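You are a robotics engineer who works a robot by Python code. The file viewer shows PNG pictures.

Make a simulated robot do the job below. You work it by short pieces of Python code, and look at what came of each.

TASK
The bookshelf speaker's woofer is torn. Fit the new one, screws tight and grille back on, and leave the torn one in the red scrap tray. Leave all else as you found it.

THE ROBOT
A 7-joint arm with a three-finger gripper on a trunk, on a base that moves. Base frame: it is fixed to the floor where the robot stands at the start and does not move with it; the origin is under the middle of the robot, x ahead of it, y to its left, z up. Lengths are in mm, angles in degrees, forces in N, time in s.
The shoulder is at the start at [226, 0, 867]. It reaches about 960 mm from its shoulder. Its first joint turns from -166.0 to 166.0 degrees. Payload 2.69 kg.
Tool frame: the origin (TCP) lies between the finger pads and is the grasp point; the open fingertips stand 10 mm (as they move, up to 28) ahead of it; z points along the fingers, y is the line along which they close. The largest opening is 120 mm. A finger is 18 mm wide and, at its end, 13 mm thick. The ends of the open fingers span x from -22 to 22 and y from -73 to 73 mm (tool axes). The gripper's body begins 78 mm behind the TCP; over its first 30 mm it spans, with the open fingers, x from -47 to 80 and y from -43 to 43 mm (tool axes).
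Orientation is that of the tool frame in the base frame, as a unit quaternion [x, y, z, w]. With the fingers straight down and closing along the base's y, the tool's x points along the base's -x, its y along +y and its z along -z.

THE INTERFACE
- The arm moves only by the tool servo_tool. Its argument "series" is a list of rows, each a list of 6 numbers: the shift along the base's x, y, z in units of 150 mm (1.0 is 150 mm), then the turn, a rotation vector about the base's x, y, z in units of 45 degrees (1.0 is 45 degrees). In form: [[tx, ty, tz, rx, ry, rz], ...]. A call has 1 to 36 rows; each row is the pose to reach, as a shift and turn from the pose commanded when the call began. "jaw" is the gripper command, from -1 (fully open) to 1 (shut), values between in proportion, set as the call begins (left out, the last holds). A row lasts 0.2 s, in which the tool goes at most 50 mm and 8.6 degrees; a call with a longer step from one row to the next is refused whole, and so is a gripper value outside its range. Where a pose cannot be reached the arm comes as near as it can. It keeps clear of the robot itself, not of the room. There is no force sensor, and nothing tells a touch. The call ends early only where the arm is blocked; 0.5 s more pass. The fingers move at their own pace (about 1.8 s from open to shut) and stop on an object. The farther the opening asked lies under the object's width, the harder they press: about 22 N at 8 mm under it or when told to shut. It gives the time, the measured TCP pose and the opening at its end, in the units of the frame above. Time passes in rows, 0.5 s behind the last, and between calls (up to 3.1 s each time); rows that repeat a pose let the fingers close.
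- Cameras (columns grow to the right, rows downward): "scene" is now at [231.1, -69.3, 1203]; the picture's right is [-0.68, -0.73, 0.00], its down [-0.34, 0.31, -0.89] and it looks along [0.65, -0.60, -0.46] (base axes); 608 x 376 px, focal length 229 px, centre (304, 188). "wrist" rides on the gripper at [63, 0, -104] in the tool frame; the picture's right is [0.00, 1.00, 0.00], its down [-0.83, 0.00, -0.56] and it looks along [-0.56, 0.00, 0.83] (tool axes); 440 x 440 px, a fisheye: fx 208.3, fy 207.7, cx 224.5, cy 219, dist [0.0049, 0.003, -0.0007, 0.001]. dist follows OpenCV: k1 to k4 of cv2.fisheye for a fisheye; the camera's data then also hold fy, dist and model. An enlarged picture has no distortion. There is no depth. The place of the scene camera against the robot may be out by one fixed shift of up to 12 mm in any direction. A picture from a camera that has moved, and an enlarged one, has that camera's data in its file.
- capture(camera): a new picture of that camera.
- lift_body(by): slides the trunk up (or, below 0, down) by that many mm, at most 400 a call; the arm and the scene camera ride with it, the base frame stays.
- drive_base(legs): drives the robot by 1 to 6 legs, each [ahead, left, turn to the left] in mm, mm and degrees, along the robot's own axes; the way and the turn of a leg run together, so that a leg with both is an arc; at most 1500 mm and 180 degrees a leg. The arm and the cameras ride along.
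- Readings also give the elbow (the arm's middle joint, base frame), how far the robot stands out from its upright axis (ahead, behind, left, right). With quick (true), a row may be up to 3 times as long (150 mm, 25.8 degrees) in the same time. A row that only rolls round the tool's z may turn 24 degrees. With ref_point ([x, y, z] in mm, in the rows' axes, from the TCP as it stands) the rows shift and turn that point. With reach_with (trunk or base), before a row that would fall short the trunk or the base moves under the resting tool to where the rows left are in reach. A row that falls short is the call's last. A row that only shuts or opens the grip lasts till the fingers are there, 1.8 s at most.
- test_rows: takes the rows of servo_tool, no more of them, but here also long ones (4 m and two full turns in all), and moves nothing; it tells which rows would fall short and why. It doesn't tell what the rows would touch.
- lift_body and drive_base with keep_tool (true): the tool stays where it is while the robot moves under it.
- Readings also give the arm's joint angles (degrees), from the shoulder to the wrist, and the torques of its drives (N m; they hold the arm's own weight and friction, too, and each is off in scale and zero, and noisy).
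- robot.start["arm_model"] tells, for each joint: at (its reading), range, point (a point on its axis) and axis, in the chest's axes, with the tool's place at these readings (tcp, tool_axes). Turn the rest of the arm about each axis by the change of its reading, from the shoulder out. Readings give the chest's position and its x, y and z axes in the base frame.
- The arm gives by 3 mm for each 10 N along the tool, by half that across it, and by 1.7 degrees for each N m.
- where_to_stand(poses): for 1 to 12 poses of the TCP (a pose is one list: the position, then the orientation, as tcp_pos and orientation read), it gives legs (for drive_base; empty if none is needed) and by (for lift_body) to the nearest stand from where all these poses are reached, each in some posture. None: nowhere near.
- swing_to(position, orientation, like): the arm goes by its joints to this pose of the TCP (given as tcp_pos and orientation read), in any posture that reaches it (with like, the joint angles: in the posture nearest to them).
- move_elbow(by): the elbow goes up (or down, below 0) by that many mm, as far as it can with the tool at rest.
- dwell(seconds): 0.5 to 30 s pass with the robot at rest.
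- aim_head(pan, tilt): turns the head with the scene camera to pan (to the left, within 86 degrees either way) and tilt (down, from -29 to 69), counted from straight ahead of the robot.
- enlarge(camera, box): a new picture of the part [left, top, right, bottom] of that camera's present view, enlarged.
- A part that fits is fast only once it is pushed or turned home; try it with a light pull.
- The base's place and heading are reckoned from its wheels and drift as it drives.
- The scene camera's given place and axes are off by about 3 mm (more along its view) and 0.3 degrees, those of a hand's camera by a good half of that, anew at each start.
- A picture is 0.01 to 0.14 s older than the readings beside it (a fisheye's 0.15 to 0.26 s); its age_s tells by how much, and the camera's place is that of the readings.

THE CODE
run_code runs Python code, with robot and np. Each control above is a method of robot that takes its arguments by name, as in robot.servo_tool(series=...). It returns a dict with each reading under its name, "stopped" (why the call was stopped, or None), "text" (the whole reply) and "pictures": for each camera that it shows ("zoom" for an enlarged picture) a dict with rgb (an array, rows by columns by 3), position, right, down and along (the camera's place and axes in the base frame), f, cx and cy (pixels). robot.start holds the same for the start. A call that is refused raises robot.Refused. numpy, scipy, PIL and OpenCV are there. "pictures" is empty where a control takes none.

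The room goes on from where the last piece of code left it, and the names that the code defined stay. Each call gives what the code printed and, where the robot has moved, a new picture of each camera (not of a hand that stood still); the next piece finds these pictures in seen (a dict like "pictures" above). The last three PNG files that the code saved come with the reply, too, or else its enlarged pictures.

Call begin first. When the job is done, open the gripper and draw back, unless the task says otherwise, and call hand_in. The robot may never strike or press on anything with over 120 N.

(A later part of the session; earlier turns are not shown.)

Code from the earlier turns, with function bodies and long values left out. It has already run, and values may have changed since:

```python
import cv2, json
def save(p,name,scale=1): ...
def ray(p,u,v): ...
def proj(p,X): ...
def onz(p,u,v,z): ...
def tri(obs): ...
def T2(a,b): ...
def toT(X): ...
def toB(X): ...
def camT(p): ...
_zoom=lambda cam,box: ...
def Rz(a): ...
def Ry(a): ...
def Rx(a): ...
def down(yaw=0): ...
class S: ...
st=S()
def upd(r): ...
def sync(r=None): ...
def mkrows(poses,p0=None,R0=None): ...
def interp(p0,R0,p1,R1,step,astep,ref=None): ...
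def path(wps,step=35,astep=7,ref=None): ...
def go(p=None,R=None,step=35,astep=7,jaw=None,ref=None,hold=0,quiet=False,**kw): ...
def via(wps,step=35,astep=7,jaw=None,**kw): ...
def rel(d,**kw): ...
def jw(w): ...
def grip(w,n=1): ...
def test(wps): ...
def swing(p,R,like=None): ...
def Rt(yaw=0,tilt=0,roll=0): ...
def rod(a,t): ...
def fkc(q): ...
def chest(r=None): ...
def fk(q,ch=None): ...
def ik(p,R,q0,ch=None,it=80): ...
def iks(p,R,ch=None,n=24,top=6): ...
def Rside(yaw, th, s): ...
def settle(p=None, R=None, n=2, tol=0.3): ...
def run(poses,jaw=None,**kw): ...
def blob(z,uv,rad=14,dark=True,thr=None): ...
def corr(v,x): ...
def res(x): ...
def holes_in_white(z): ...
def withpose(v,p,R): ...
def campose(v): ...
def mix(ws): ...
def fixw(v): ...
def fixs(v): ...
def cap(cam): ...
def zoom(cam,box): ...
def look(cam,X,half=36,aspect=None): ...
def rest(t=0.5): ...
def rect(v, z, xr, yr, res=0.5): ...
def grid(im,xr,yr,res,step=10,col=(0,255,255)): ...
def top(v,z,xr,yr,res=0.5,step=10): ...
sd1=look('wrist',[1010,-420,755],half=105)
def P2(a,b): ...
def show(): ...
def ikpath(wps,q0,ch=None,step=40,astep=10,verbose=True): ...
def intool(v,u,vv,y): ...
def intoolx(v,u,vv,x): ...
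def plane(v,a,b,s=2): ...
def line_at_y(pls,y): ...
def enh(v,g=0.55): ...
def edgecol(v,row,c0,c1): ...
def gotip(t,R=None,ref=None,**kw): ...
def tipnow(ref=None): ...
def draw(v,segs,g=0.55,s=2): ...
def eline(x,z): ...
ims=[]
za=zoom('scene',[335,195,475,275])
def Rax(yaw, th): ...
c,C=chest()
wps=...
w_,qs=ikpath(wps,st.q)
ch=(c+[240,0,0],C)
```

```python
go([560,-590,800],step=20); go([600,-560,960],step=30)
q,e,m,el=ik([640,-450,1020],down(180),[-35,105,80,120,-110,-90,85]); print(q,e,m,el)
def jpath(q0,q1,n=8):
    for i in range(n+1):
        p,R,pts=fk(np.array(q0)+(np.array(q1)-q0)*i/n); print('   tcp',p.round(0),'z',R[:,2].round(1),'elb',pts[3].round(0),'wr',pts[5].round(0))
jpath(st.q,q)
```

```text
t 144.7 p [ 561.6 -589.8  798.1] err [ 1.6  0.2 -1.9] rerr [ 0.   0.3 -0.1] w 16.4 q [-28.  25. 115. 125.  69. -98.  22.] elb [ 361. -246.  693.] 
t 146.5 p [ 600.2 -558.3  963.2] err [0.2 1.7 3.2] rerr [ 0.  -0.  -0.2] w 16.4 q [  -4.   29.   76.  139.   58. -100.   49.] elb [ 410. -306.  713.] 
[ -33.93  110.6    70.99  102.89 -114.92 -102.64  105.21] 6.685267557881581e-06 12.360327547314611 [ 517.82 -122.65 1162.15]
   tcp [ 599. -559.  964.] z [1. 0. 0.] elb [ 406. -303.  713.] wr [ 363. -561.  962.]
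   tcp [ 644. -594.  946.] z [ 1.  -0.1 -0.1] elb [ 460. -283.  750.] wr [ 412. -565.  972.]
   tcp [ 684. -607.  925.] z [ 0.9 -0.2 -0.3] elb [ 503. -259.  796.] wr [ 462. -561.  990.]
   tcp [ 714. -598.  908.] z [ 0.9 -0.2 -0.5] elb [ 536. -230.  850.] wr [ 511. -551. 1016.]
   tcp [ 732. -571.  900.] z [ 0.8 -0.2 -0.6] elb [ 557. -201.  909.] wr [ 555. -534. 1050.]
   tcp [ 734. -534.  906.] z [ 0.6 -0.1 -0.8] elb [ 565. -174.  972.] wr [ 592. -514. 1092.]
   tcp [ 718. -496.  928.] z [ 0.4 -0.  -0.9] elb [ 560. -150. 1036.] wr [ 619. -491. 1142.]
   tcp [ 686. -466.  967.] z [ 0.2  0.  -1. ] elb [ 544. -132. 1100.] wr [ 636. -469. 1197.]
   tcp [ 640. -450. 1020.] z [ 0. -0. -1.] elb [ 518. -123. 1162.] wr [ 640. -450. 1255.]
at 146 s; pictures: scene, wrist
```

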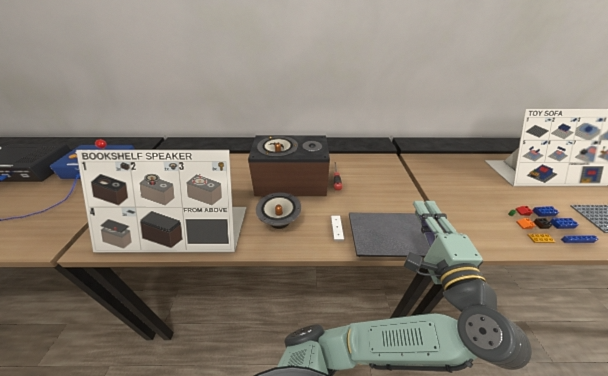

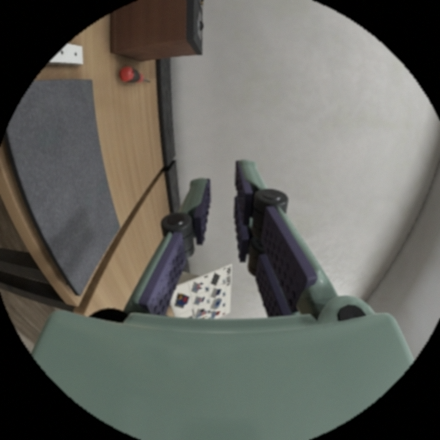

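```python
swing([640,-450,1020],down(180),like=q)
r=robot.drive_base(legs=[[220,0,0]]); sync(r); show(); print(r['robot x, y, heading'],chest()[0])
via([([960,-470,1000],down(180)),([975,-470,880],down(180))],jaw=jw(56)); rest(); rest()
d1=look('wrist',[1020,-428,757],half=100)
save(top(d1,757,(880,1150),(-480,-360),0.3),'a.png')
```

```text
t 151.0 p [ 641.2 -450.7 1020.1] err [ 1.2 -0.7  0.1] rerr [-0.1 -0.1 -0.2] w 16.4 q [ -33.  107.   68.  103. -112. -106.  104.] elb [ 528. -125. 1141.] 
t 153.0 p [ 860.7 -448.1 1020.4] err [0. 0. 0.] rerr [0. 0. 0.] w 16.4 q [ -33.  107.   68.  103. -112. -106.  104.] elb [ 748. -124. 1141.] 
[89.3, -349.9, -23.1] [ 346.63 -285.35 1025.6 ]
t 155.3 p [ 976.1 -471.4  880.3] err [ 1.1 -1.4  0.3] rerr [-0.1 -0.1 -0.2] w 56.2 q [-24.  96.  83.  87. -95. -97. 116.] elb [ 785. -167. 1068.]
at 156 s; pictures: scene, wrist, a.png
```

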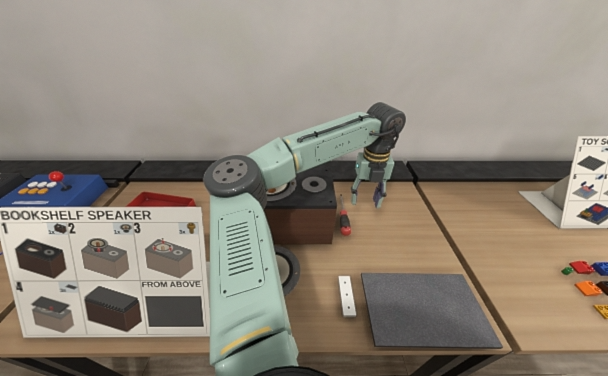

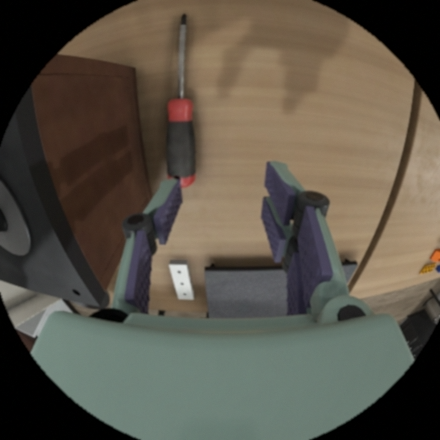

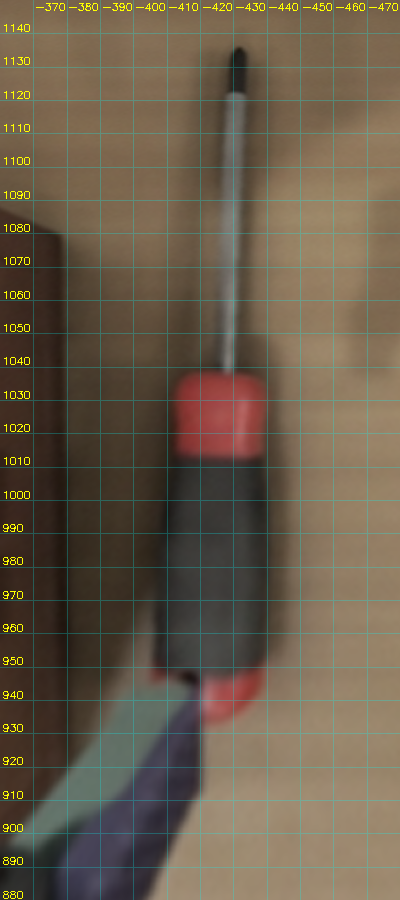

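```python
r=robot.move_elbow(by=80); upd(r); show()
RS=Rz(-2.5)@Rx(7)@down(180); HP=np.array([0,0,17.5])
gotip([985,-434,840],RS,ref=HP,step=15,jaw=jw(50),hold=2); rest()
d2=look('wrist',[985,-424,757],half=80)
SD0=np.array([[934,-422.5,757],[1038,-427,755.5],[1136,-431.5,750]])
save(draw(d2,[(SD0[0],SD0[1],(0,255,0)),(SD0[1],SD0[2],(0,255,0))],g=0.8),'a.png')
print('shaft root',*tri([(d1,*proj(d1,[1038,-428.3,757])),(sd1,254/1.8,572/1.8)]))
```

```text
t 157.5 p [ 976.1 -471.5  880.3] err [ 1.1 -1.5  0.3] rerr [-0.1 -0.1 -0. ] w 56.2 q [ -24.  111.   99.   87. -112.  -82.  120.] elb [ 768. -175. 1154.] 
t 158.5 p [ 985.1 -435.2  857.7] err [0.2 1.  0.3] rerr [-0.3  0.1 -0.1] w 50.4 q [ -24.  108.  100.   87. -106.  -87.  123.] elb [ 772. -177. 1135.] 
shaft root [1038.11 -429.99  755.36] [1.98 1.98]
at 159 s; pictures: scene, wrist, a.png
```

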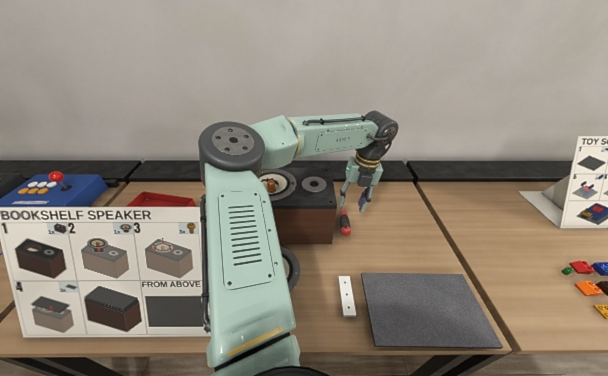

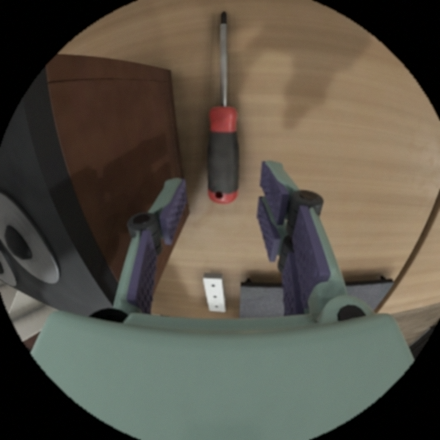

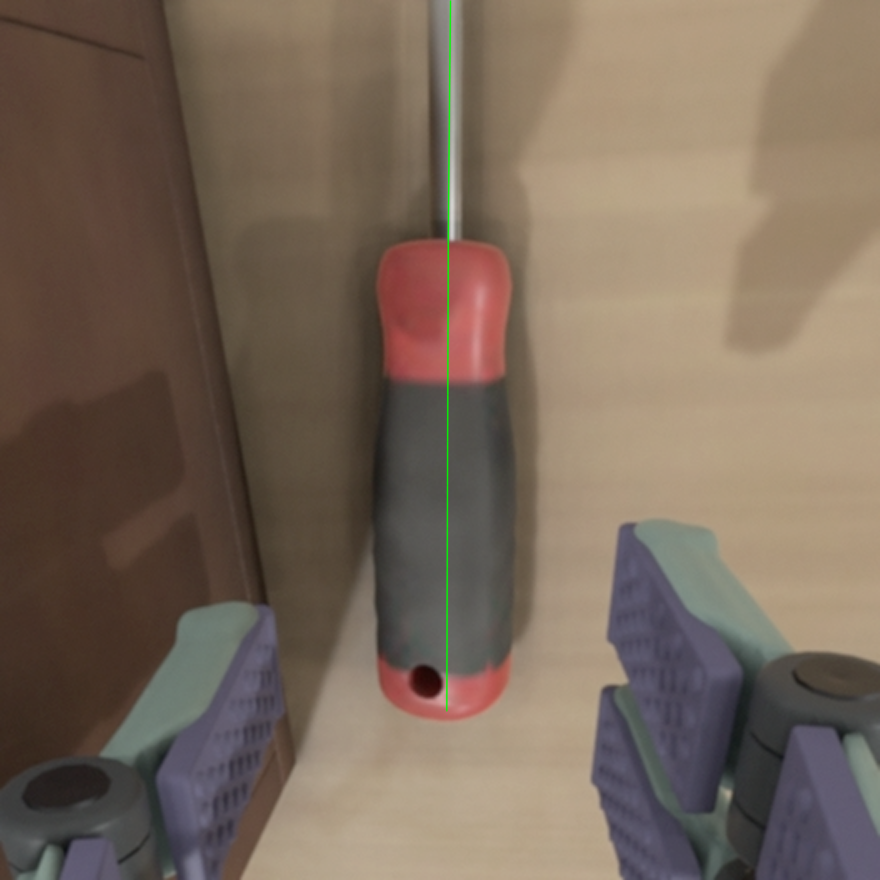

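```python
gotip([982,-427.5,785],ref=HP,step=12,hold=1)
gotip([982,-424.3,758],ref=HP,step=6,hold=2); rest(); print(st.tau); show()
grip(0,1); rest(); show(); print(st.tau)
SDG=(st.cp.copy(),st.cR.copy())
d3=cap('wrist'); save(zoom('wrist',[130,0,320,280]),'a.png',2)
```

```text
t 160.4 p [ 978.1 -432.1  802.9] err [-3.8 -2.5  0.5] rerr [-0.3  0.2 -0.2] w 50.4 q [ -24.  105.  104.   89. -102.  -83.  121.] elb [ 779. -167. 1110.] 
t 161.9 p [ 983.4 -428.4  774.6] err [ 1.5 -2.  -0.8] rerr [-0.3  0.1 -0.1] w 50.4 q [ -24.  103.  106.   89. -100.  -80.  121.] elb [ 780. -168. 1096.] 
[ 0.55 21.37 -8.99 -2.08  0.08 -0.12  0.  ]
t 162.4 p [ 983.3 -428.3  774.8] err [ 1.4 -1.9 -0.6] rerr [-0.3  0.1 -0.1] w 50.4 q [ -24.  103.  106.   89. -100.  -80.  121.] elb [ 780. -168. 1096.] 
t 163.4 p [ 983.4 -428.1  774.8] err [ 1.5 -1.7 -0.6] rerr [ 0.2  0.  -0.1] w 33.6 q [ -24.  103.  106.   89. -100.  -81.  121.] elb [ 782. -170. 1095.] 
t 163.9 p [ 983.4 -428.2  774.8] err [ 1.5 -1.8 -0.6] rerr [ 0.2  0.  -0.1] w 33.6 q [ -24.  103.  106.   89. -100.  -81.  121.] elb [ 782. -170. 1095.] 
[ 0.78 21.35 -9.09 -1.84  0.07  0.04  0.01]
at 164 s; pictures: scene, wrist, a.png
```

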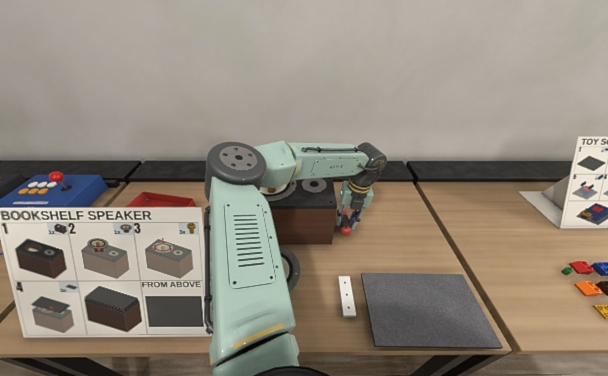

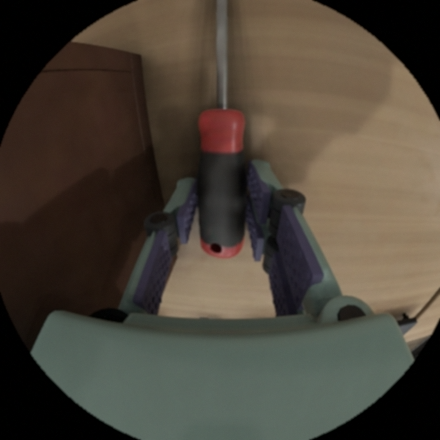

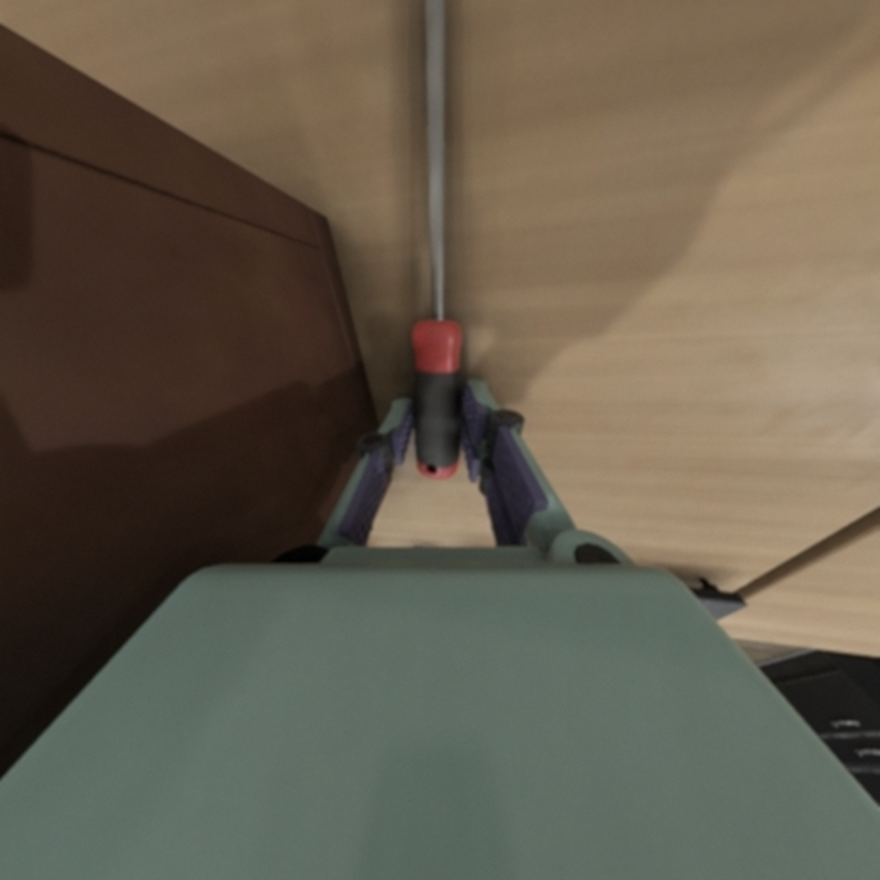

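```python
gotip([982,-434,840],ref=HP,step=12); gotip([982,-460,920],ref=HP,step=25); gotip([900,-460,930],ref=HP,step=25,hold=1)
r=robot.drive_base(legs=[[-320,0,0]]); sync(r); show(); print(r['robot x, y, heading'],chest()[0])
RS2=Rz(0.5)@Rx(7)@down(180)
gotip([650,-337,860],RS2,ref=HP,step=25,hold=2); rest(); rest()
e1=cap('wrist'); e1z=look('wrist',[650,-337,745],half=110)
save(top(e1,740,(560,860),(-480,-200),0.4,20),'a.png')
```

```text
t 165.7 p [ 980.1 -436.8  858. ] err [-1.8 -0.7  0.6] rerr [ 0.   0.1 -0.2] w 0.1 q [ -24.  109.  100.   88. -106.  -87.  122.] elb [ 775. -172. 1137.] 
t 167.1 p [ 981.5 -463.7  937.9] err [-0.4 -1.6  0.5] rerr [-0.1 -0.  -0. ] w 0.1 q [ -20.  111.   92.   82. -107.  -97.  122.] elb [ 773. -195. 1154.] 
t 168.4 p [ 899.2 -462.3  947.3] err [-0.7 -0.1 -0.1] rerr [-0.1 -0.  -0. ] w 0.1 q [ -27.  112.   85.   99. -110.  -98.  110.] elb [ 756. -159. 1164.] 
t 170.8 p [ 593.4 -465.2  947.8] err [0. 0. 0.] rerr [0. 0. 0.] w 0.1 q [ -27.  112.   85.   99. -110.  -98.  111.] elb [ 451. -160. 1162.] 
[-198.6, -227.2, -23.3] [  40.52 -286.29 1025.4 ]
t 173.2 p [ 652.5 -339.7  878.4] err [ 2.5 -0.6  1. ] rerr [-0.1  0.1 -0.2] w 0.1 q [ -40.  105.   91.   97. -102.  -93.  123.] elb [ 425.  -85. 1121.]
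at 174 s; pictures: scene, wrist, a.png
```

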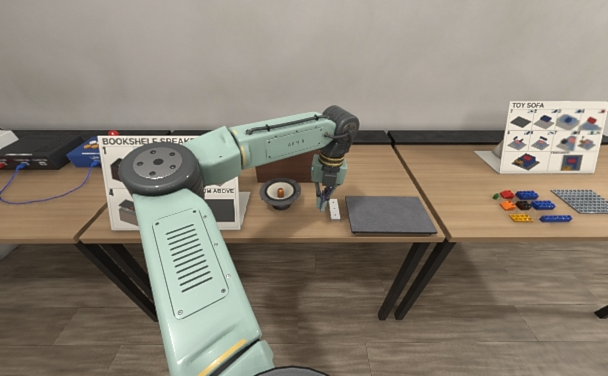

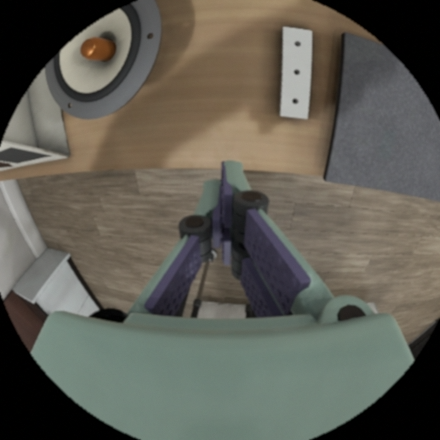

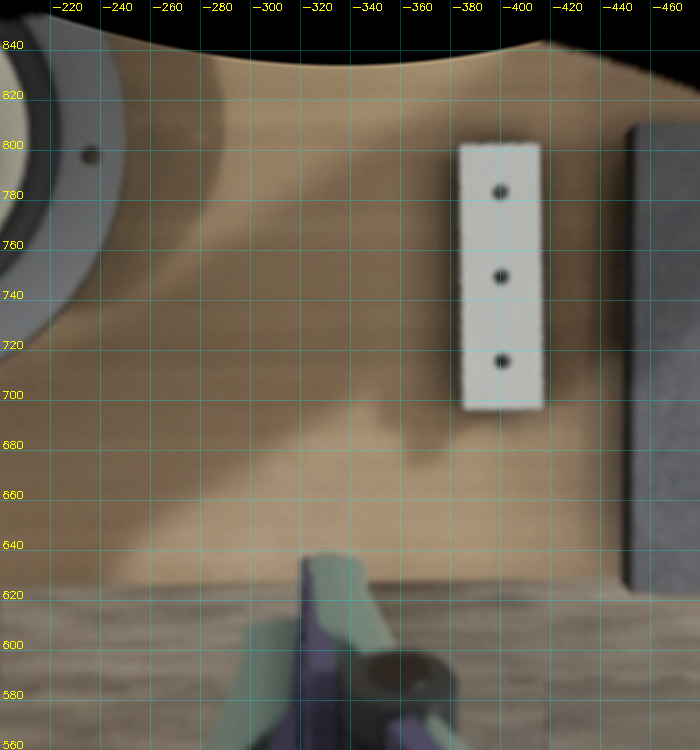

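```python
go([620,-520,1000],down(180),jaw=jw(56))
r=robot.drive_base(legs=[[310,0,0]]); sync(r); show(); print(r['robot x, y, heading'],chest()[0])
via([([975,-490,900],down(180))],step=25); rest(); rest()
d1=look('wrist',[1020,-428,757],half=100)
save(top(d1,757,(880,1150),(-500,-360),0.3),'a.png')
save(look('scene',[1000,-425,757],half=30),'b.png',2)
```

```text
t 176.1 p [ 622.1 -519.9  999.8] err [ 2.1  0.1 -0.2] rerr [0.1 0.2 0.1] w 56.1 q [ -20.  112.   82.   86. -112.  -99.  112.] elb [ 461. -203. 1166.] 
t 178.4 p [ 919.8 -525.7  999.1] err [0. 0. 0.] rerr [0. 0. 0.] w 56.1 q [ -20.  112.   82.   86. -112.  -99.  112.] elb [ 760. -207. 1167.] 
[80.2, -347.7, -23.5] [ 341.13 -286.98 1024.7 ]
t 179.9 p [ 972.  -487.5  898.7] err [-3.   2.5 -1.3] rerr [ 0.  -0.1 -0.2] w 56.1 q [ -22.  104.   89.   85. -103.  -92.  117.] elb [ 777. -183. 1109.]
at 181 s; pictures: scene, wrist, a.png, b.png
```

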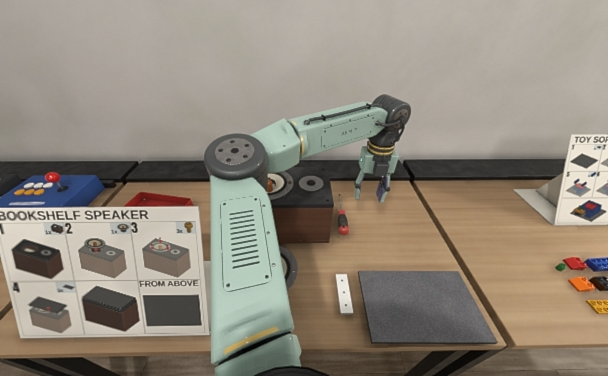

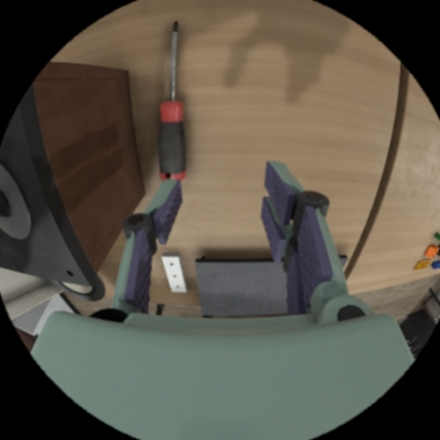

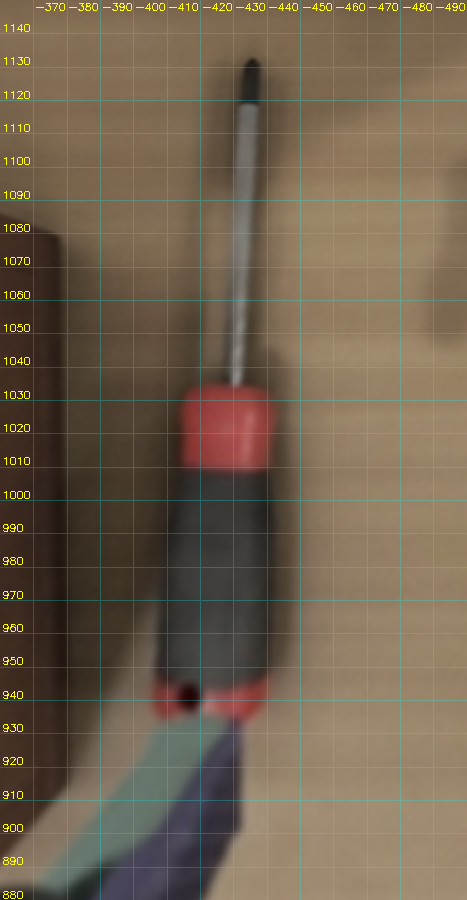

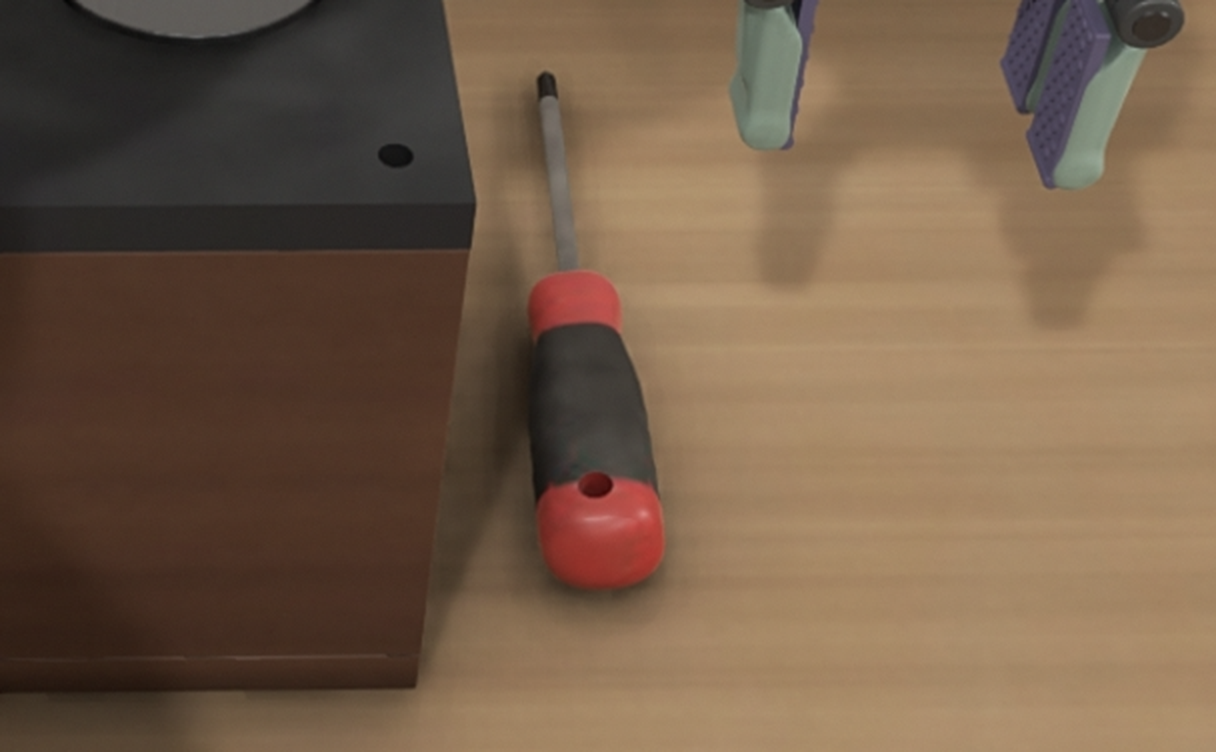

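```python
RS=Rz(-2.5)@down(180)
go([975,-510,790],RS,step=20,jaw=jw(50),hold=2)
for z in (774,771,768,765,762,759):
    go([975,-510,z],step=3,hold=1,quiet=True); rest(); v=cap('wrist'); print(z,v['tp'].round(1),(v['tp']-st.cp).round(1),st.tau,st.w)
    if v['tp'][2]-z>2.2: break
za=look('scene',st.p+[0,0,-10],half=22); save(za,'a.png',2)
rel([0,0,40],step=12)
```

```text
t 183.2 p [ 971.1 -509.2  790.9] err [-3.9  0.8  0.9] rerr [0.3 0.1 0.2] w 50.2 q [-20.  96.  96.  85. -96. -84. 117.] elb [ 790. -200. 1061.] 
774 [ 974.6 -508.5  774.9] [-0.4  1.5  0.9] [ 0.39 22.16 -9.52 -0.68 -0.04  0.04  0.  ] 50.2
771 [ 974.5 -508.2  771.7] [-0.5  1.8  0.7] [ 0.44 21.86 -9.49 -0.71 -0.01  0.03 -0.01] 50.2
768 [ 974.3 -507.2  769.3] [-0.7  2.8  1.3] [ 0.48 21.86 -9.55 -0.68 -0.07  0.04  0.01] 50.2
765 [ 974.8 -508.8  769. ] [-0.2  1.2  4. ] [ 0.87 19.79 -7.81 -0.59  0.1   0.28 -0.01] 50.2
t 189.7 p [ 973.5 -509.   806.7] err [-1.5  1.   1.7] rerr [ 0.2  0.  -0.2] w 50.2 q [-19.  96.  95.  85. -97. -86. 118.] elb [ 790. -199. 1066.]
at 190 s; pictures: scene, wrist, a.png
```

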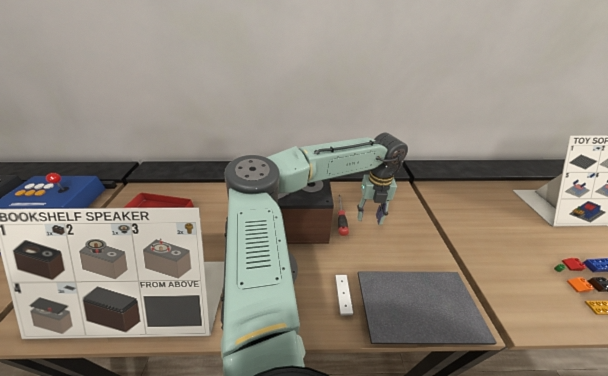

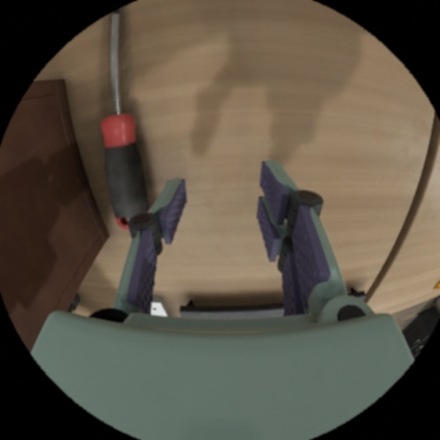

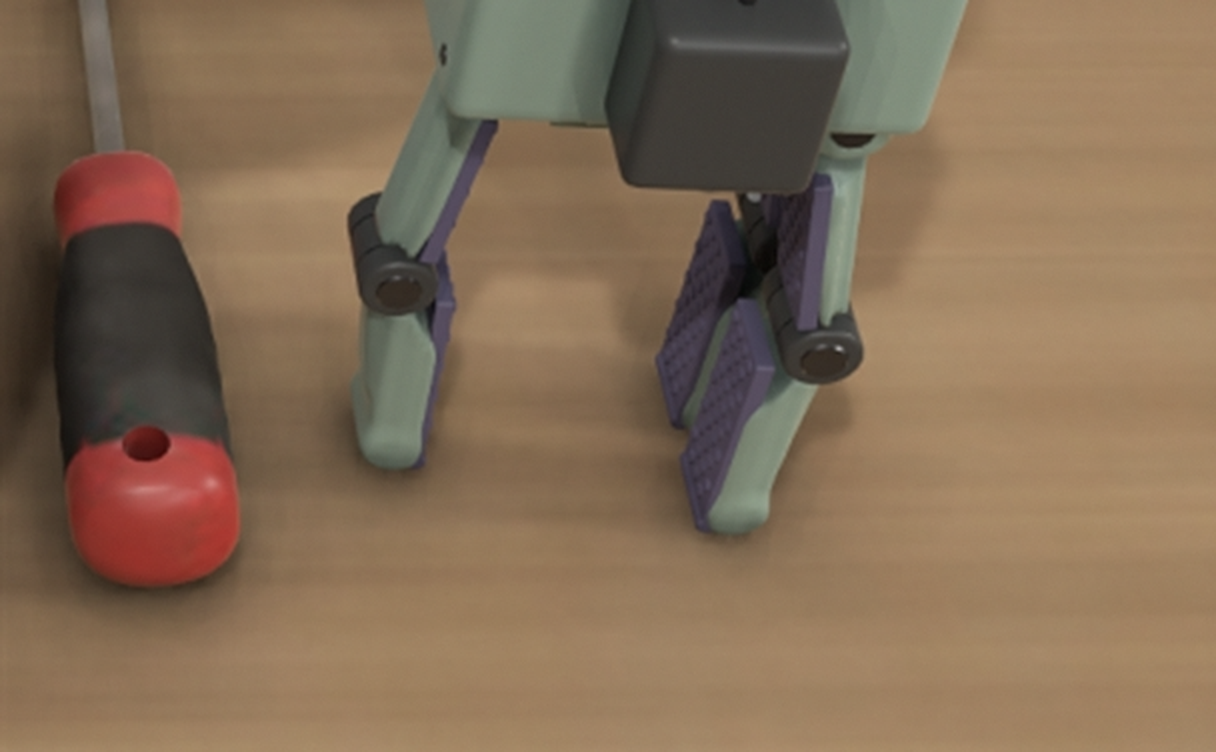

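```python
print(tri([(d2,426/2,681/2),(d3,215.5,247.5)]))
print('neck/black boundary',tri([(d2,444/2,381/2),(d3,222,152)]))
save(np.hstack([cv2.resize(enh(d3)[90:280,160:290],None,fx=5,fy=5,interpolation=cv2.INTER_CUBIC),cv2.resize(enh(d2)[110:380,150:300],(528,950))]),'a.png')
for v,row,l,r_ in [(d2,280,374/2,515/2),(d3,200,199,245.5)]:
    o,a=ray(v,l,row); _,b=ray(v,r_,row); ang=np.arccos(a@b); m=(a+b)/2
    print([ (z,round(ang*(z-o[2])/m[2],1)) for z in (750,757,765)],o)
```

```text
(array([ 948.05, -420.34,  768.53]), array([0.64, 0.64]))
neck/black boundary (array([1011.63, -425.72,  753.42]), array([0.76, 0.76]))
[(750, np.float64(34.0)), (757, np.float64(32.9)), (765, np.float64(31.6))] [1046.06 -451.36  961.04]
[(750, np.float64(32.7)), (757, np.float64(30.9)), (765, np.float64(28.9))] [1044.43 -444.71  877.24]
at 190 s; pictures: a.png
```

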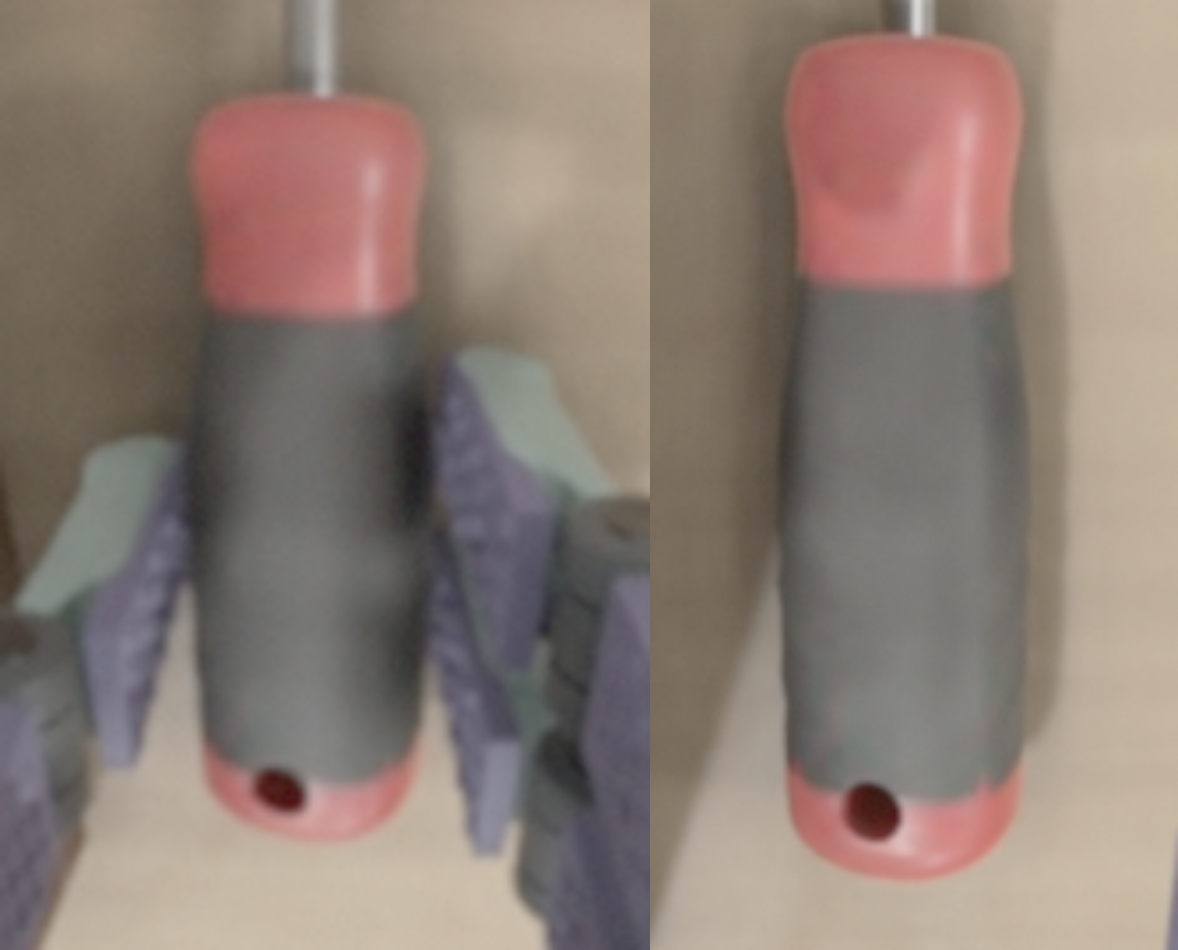

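```python
RS=Rz(-3.2)@down(180)
via([([975,-500,830],RS),([983,-426,830],RS)],step=15); rest(); rest()
d2=look('wrist',[985,-424,757],half=90)
save(top(d2,757,(900,1100),(-470,-380),0.2),'a.png')
```

```text
t 191.6 p [ 979.6 -427.7  830.6] err [-3.4 -1.7  0.6] rerr [ 0.1  0.  -0. ] w 50.2 q [-30.  98.  93.  90. -98. -87. 124.] elb [ 766. -139. 1077.]
at 193 s; pictures: scene, wrist, a.png
```

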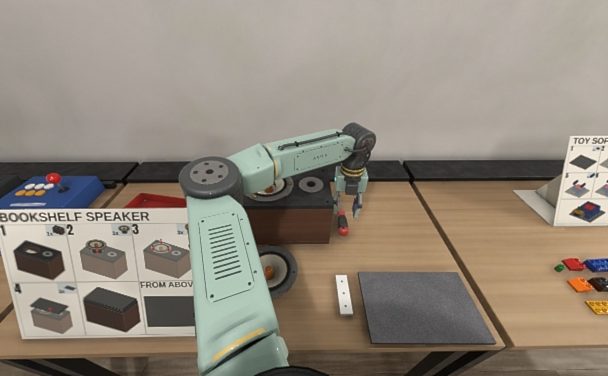

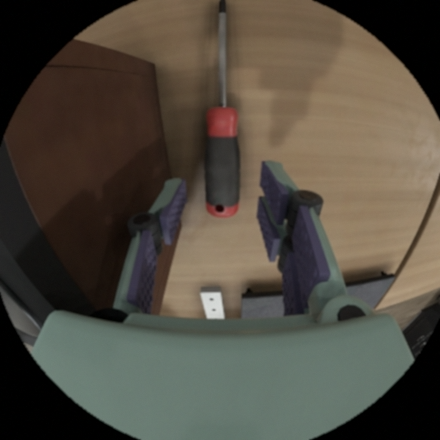

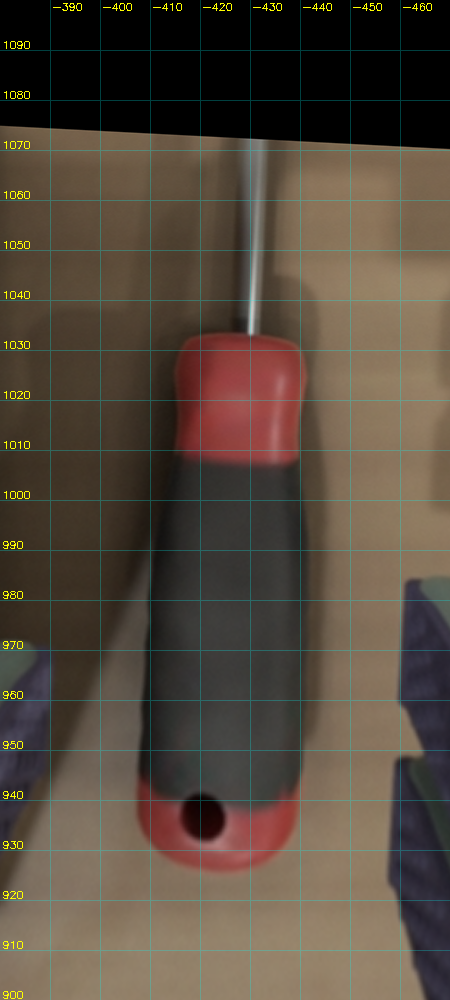

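```python
r=robot.move_elbow(by=100); upd(r); show()
go([978,-425.5,795],step=10,hold=1)
go([978,-425.5,770],step=5,hold=2); rest(); print(st.tau); show()
grip(0,1); rest(); show(); print(st.tau); a=zoom('wrist',[160,90,290,280])
SDG=(st.cp.copy(),st.cR.copy())
rel([0,0,8],step=2,hold=1); rest(); show(); b=zoom('wrist',[160,90,290,280])
save(np.hstack([enh(a),enh(b)]),'a.png',2)
save(look('scene',st.p+[0,0,-10],half=22),'b.png',2)
```

```text
t 193.8 p [ 979.8 -427.5  830.6] err [-3.2 -1.5  0.6] rerr [ 0.2  0.2 -0. ] w 50.2 q [ -25.  117.  114.   90. -119.  -69.  130.] elb [ 752. -174. 1181.] 
t 195.0 p [ 976.6 -425.9  796.4] err [-1.4 -0.4  1.4] rerr [ 0.2  0.2 -0. ] w 50.2 q [ -27.  110.  111.   91. -111.  -70.  127.] elb [ 761. -156. 1145.] 
t 196.4 p [ 976.8 -424.4  771.8] err [-1.2  1.1  1.8] rerr [ 0.2  0.2 -0. ] w 50.2 q [ -27.  108.  112.   91. -109.  -69.  126.] elb [ 764. -157. 1128.] 
[ 0.6  21.01 -8.39 -2.76 -0.04  0.02 -0.01]
t 196.9 p [ 976.8 -424.3  771.6] err [-1.2  1.2  1.6] rerr [ 0.2  0.2 -0. ] w 50.2 q [ -27.  108.  112.   91. -109.  -69.  126.] elb [ 764. -157. 1128.] 
t 197.9 p [ 976.8 -424.4  771.7] err [-1.2  1.1  1.7] rerr [ 0.2  0.2 -0. ] w 33.7 q [ -27.  108.  112.   91. -109.  -69.  126.] elb [ 764. -157. 1128.] 
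t 198.4 p [ 976.8 -424.4  771.7] err [-1.2  1.1  1.7] rerr [ 0.2  0.2 -0. ] w 33.7 q [ -27.  108.  112.   91. -109.  -69.  126.] elb [ 764. -157. 1128.] 
[ 0.49 21.15 -8.64 -2.82  0.01  0.04  0.  ]
t 199.6 p [ 976.8 -424.8  778.7] err [-1.2  0.7  0.7] rerr [ 0.2  0.2 -0. ] w 33.7 q [ -27.  108.  112.   91. -109.  -70.  126.] elb [ 767. -154. 1132.] 
t 200.1 p [ 976.8 -424.7  778.7] err [-1.2  0.8  0.7] rerr [ 0.2  0.2 -0. ] w 33.7 q [ -27.  108.  112.   91. -109.  -70.  126.] elb [ 767. -154. 1132.]
at 200 s; pictures: scene, wrist, a.png, b.png
```

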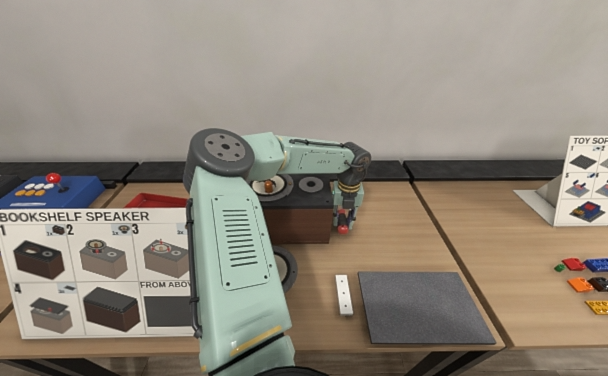

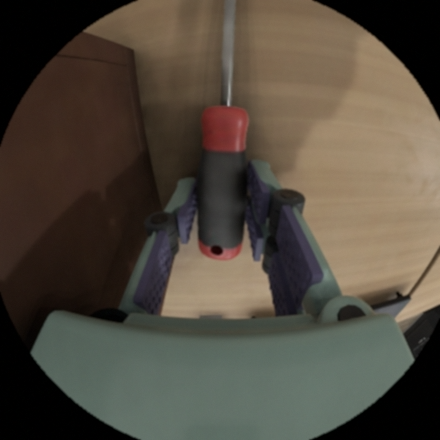

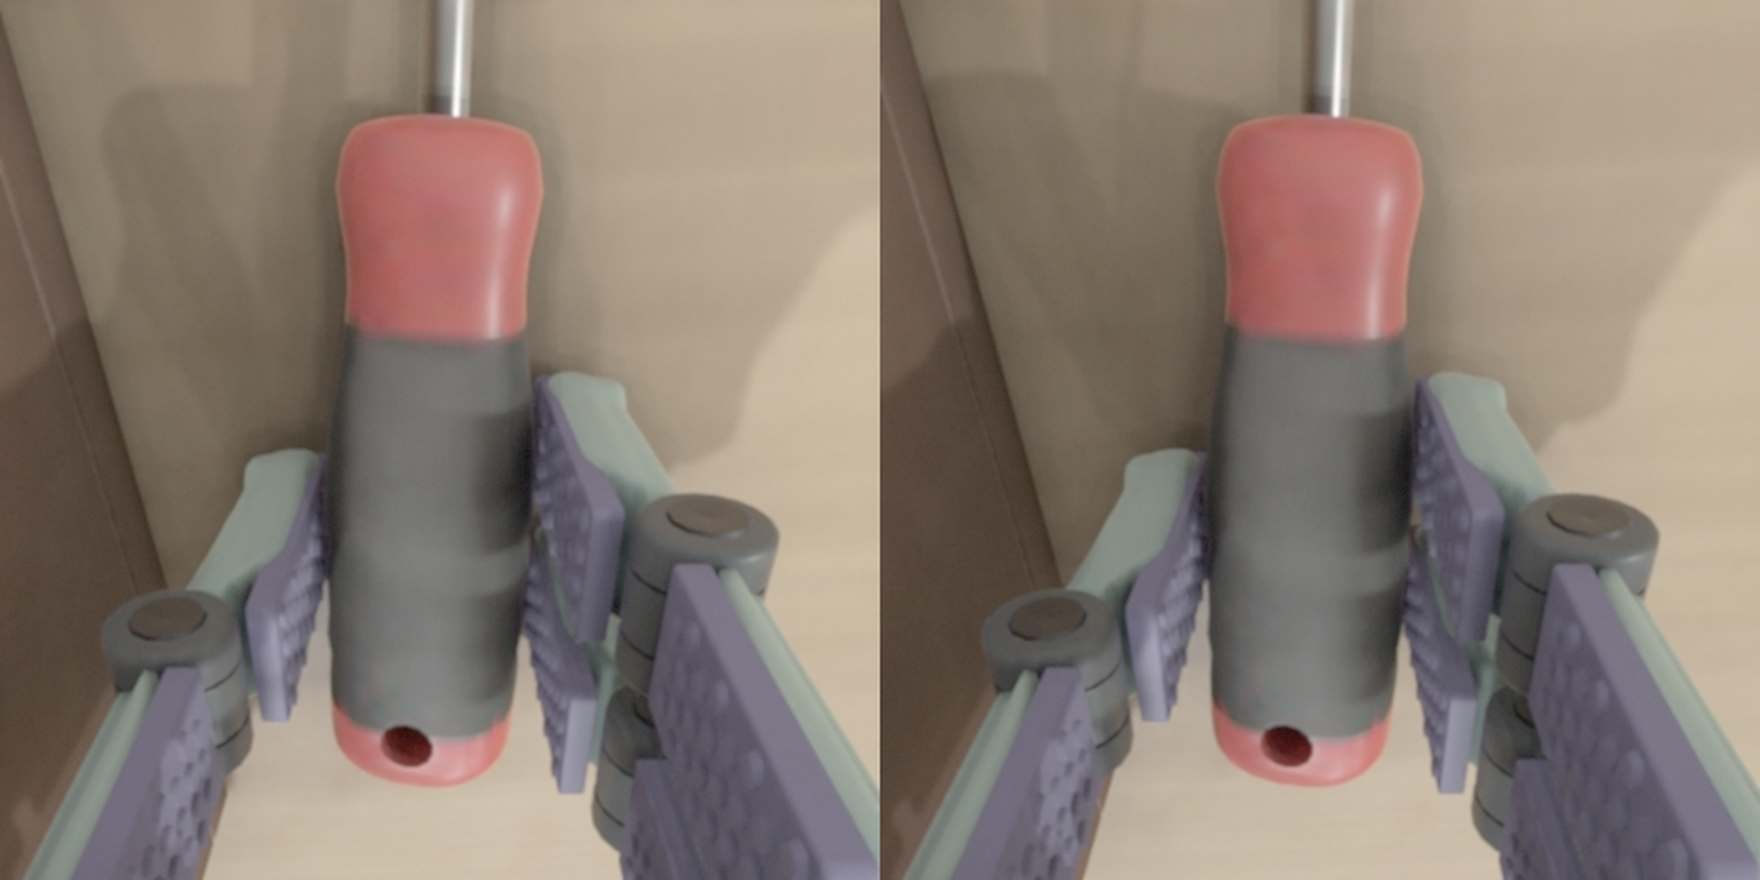

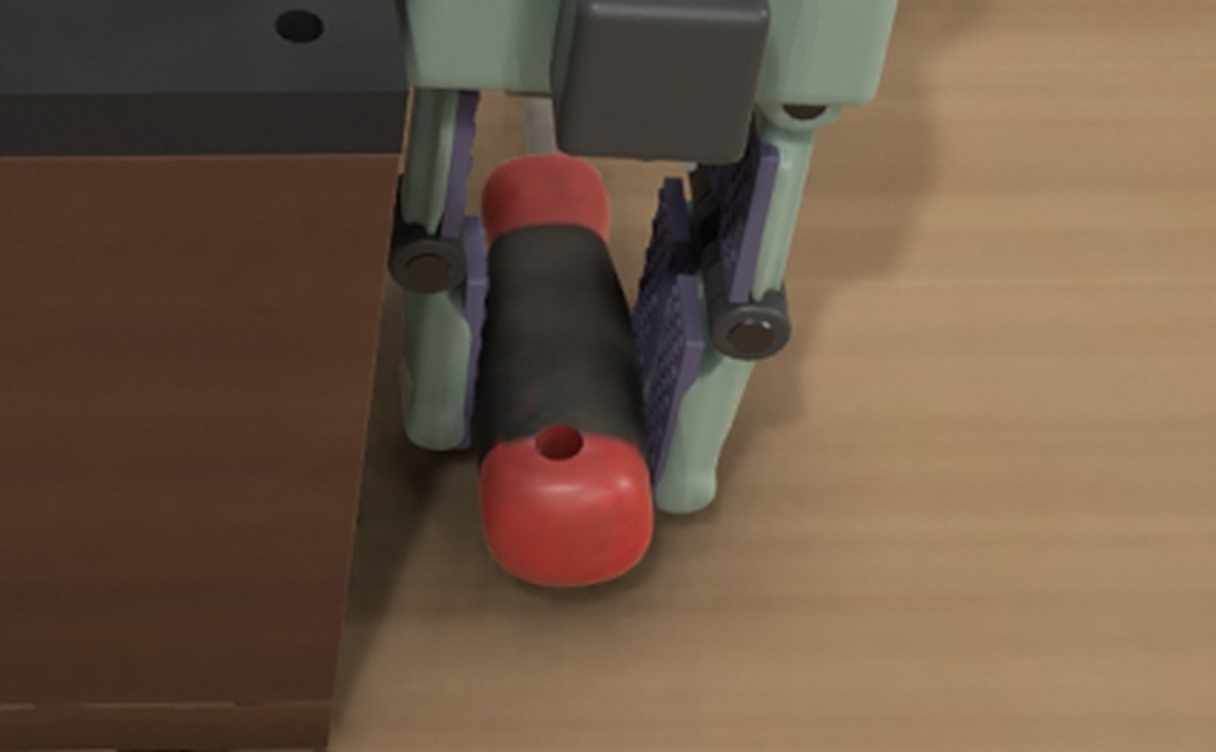

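```python
def shift(a,b,box):
    g=lambda v:cv2.cvtColor(v['rgb'],cv2.COLOR_RGB2GRAY)
    x0,y0,x1,y1=box; m=cv2.matchTemplate(g(b),g(a)[y0:y1,x0:x1],cv2.TM_CCOEFF_NORMED); _,s,_,l=cv2.minMaxLoc(m); return (l[0]-x0,l[1]-y0,round(s,2))
rest(4); c=zoom('wrist',[160,90,290,280]); print(shift(a,c,(170,50,270,180)),shift(a,c,(170,345,250,395)),st.w)
rel([0,0,20],step=3,hold=1); rest(2); c=zoom('wrist',[160,90,290,280]); print(shift(a,c,(170,50,270,180)),shift(a,c,(170,345,250,395)),st.w); sdA=a
```

```text
(0, 0, 0.99) (0, 0, 1.0) 33.7
t 206.0 p [ 975.7 -423.2  798.3] err [-2.3  2.3  0.3] rerr [ 0.1  0.1 -0. ] w 33.7 q [ -28.  109.  109.   91. -110.  -72.  126.] elb [ 761. -156. 1139.] 
(0, 0, 0.91) (0, 0, 0.99) 33.7
at 208 s; pictures: scene, wrist, 320_zoom.png, 323_zoom.png
```

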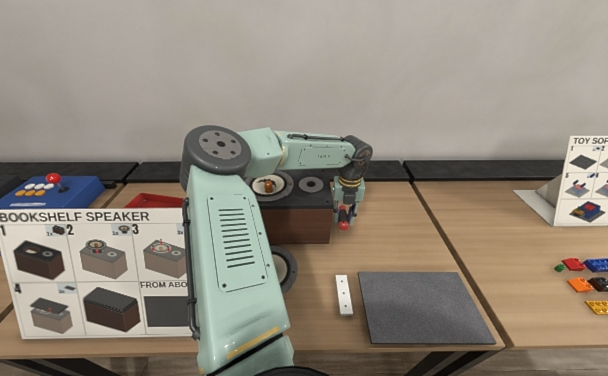

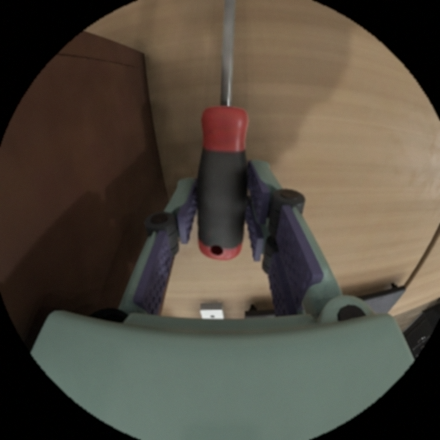

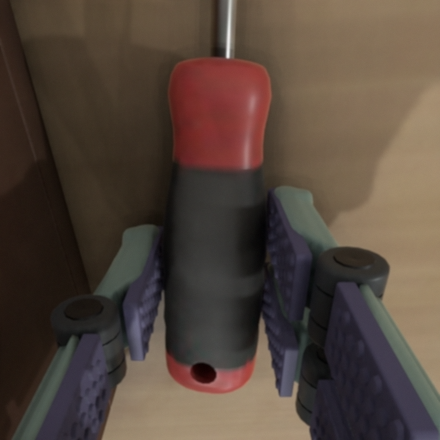

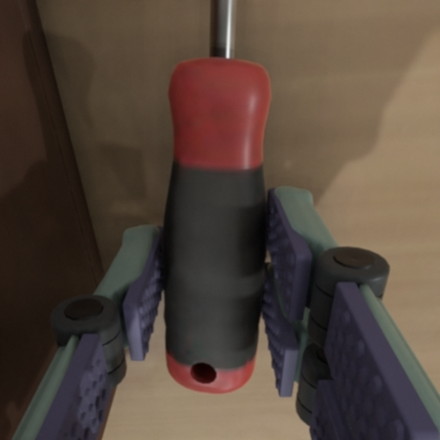

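```python
def held(lo=25):
    if st.w<lo: raise RuntimeError('lost object, w=%.1f'%st.w)
go([978,-435,812],step=6); held()
go([850,-435,812],step=15); held()
go([730,-420,812],step=15,hold=1); held()
r=robot.drive_base(legs=[[-300,0,0]],keep_tool=True); sync(r); show(); print(r['robot x, y, heading'],chest()[0]); held()
RS2=Rz(3.0)@down(180)
go([690,-340,812],RS2,step=12,hold=2); rest(); rest(); held()
e1=cap('wrist'); c=zoom('wrist',[160,90,290,280]); print(shift(sdA,c,(170,50,270,180)),shift(sdA,c,(170,345,250,395)),st.w)
save(top(e1,741,(560,860),(-480,-200),0.4,20),'a.png')
```

```text
t 209.0 p [ 976.4 -435.2  811.9] err [-1.6 -0.2 -0.1] rerr [ 0.2  0.2 -0. ] w 33.7 q [ -27.  110.  108.   90. -110.  -73.  126.] elb [ 763. -158. 1142.] 
t 211.2 p [ 846.9 -434.5  813.4] err [-3.1  0.5  1.4] rerr [ 0.2  0.2 -0. ] w 33.7 q [ -38.  107.   98.  117. -102.  -76.  106.] elb [ 734. -102. 1129.] 
t 213.3 p [ 729.1 -418.9  812. ] err [-0.9  1.1  0. ] rerr [ 0.1  0.  -0. ] w 33.7 q [-45. 106.  93. 139. -99. -76.  90.] elb [ 712.  -69. 1127.] 
t 219.9 p [ 726.5 -415.1  810.8] err [0. 0. 0.] rerr [0. 0. 0.] w 33.7 q [-26.  98.  98.  78. -99. -84. 132.] elb [ 473. -159. 1077.] 
[-199.2, -225.3, -23.2] [  37.74 -285.42 1033.7 ]
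t 221.8 p [ 689.2 -341.3  812. ] err [-0.8 -1.3  0. ] rerr [ 0.2  0.1 -0. ] w 33.7 q [-39.  99.  97.  91. -98. -83. 126.] elb [ 437.  -87. 1087.] 
(0, 0, 0.82) (0, -1, 0.89) 33.7
at 223 s; pictures: scene, wrist, a.png
```

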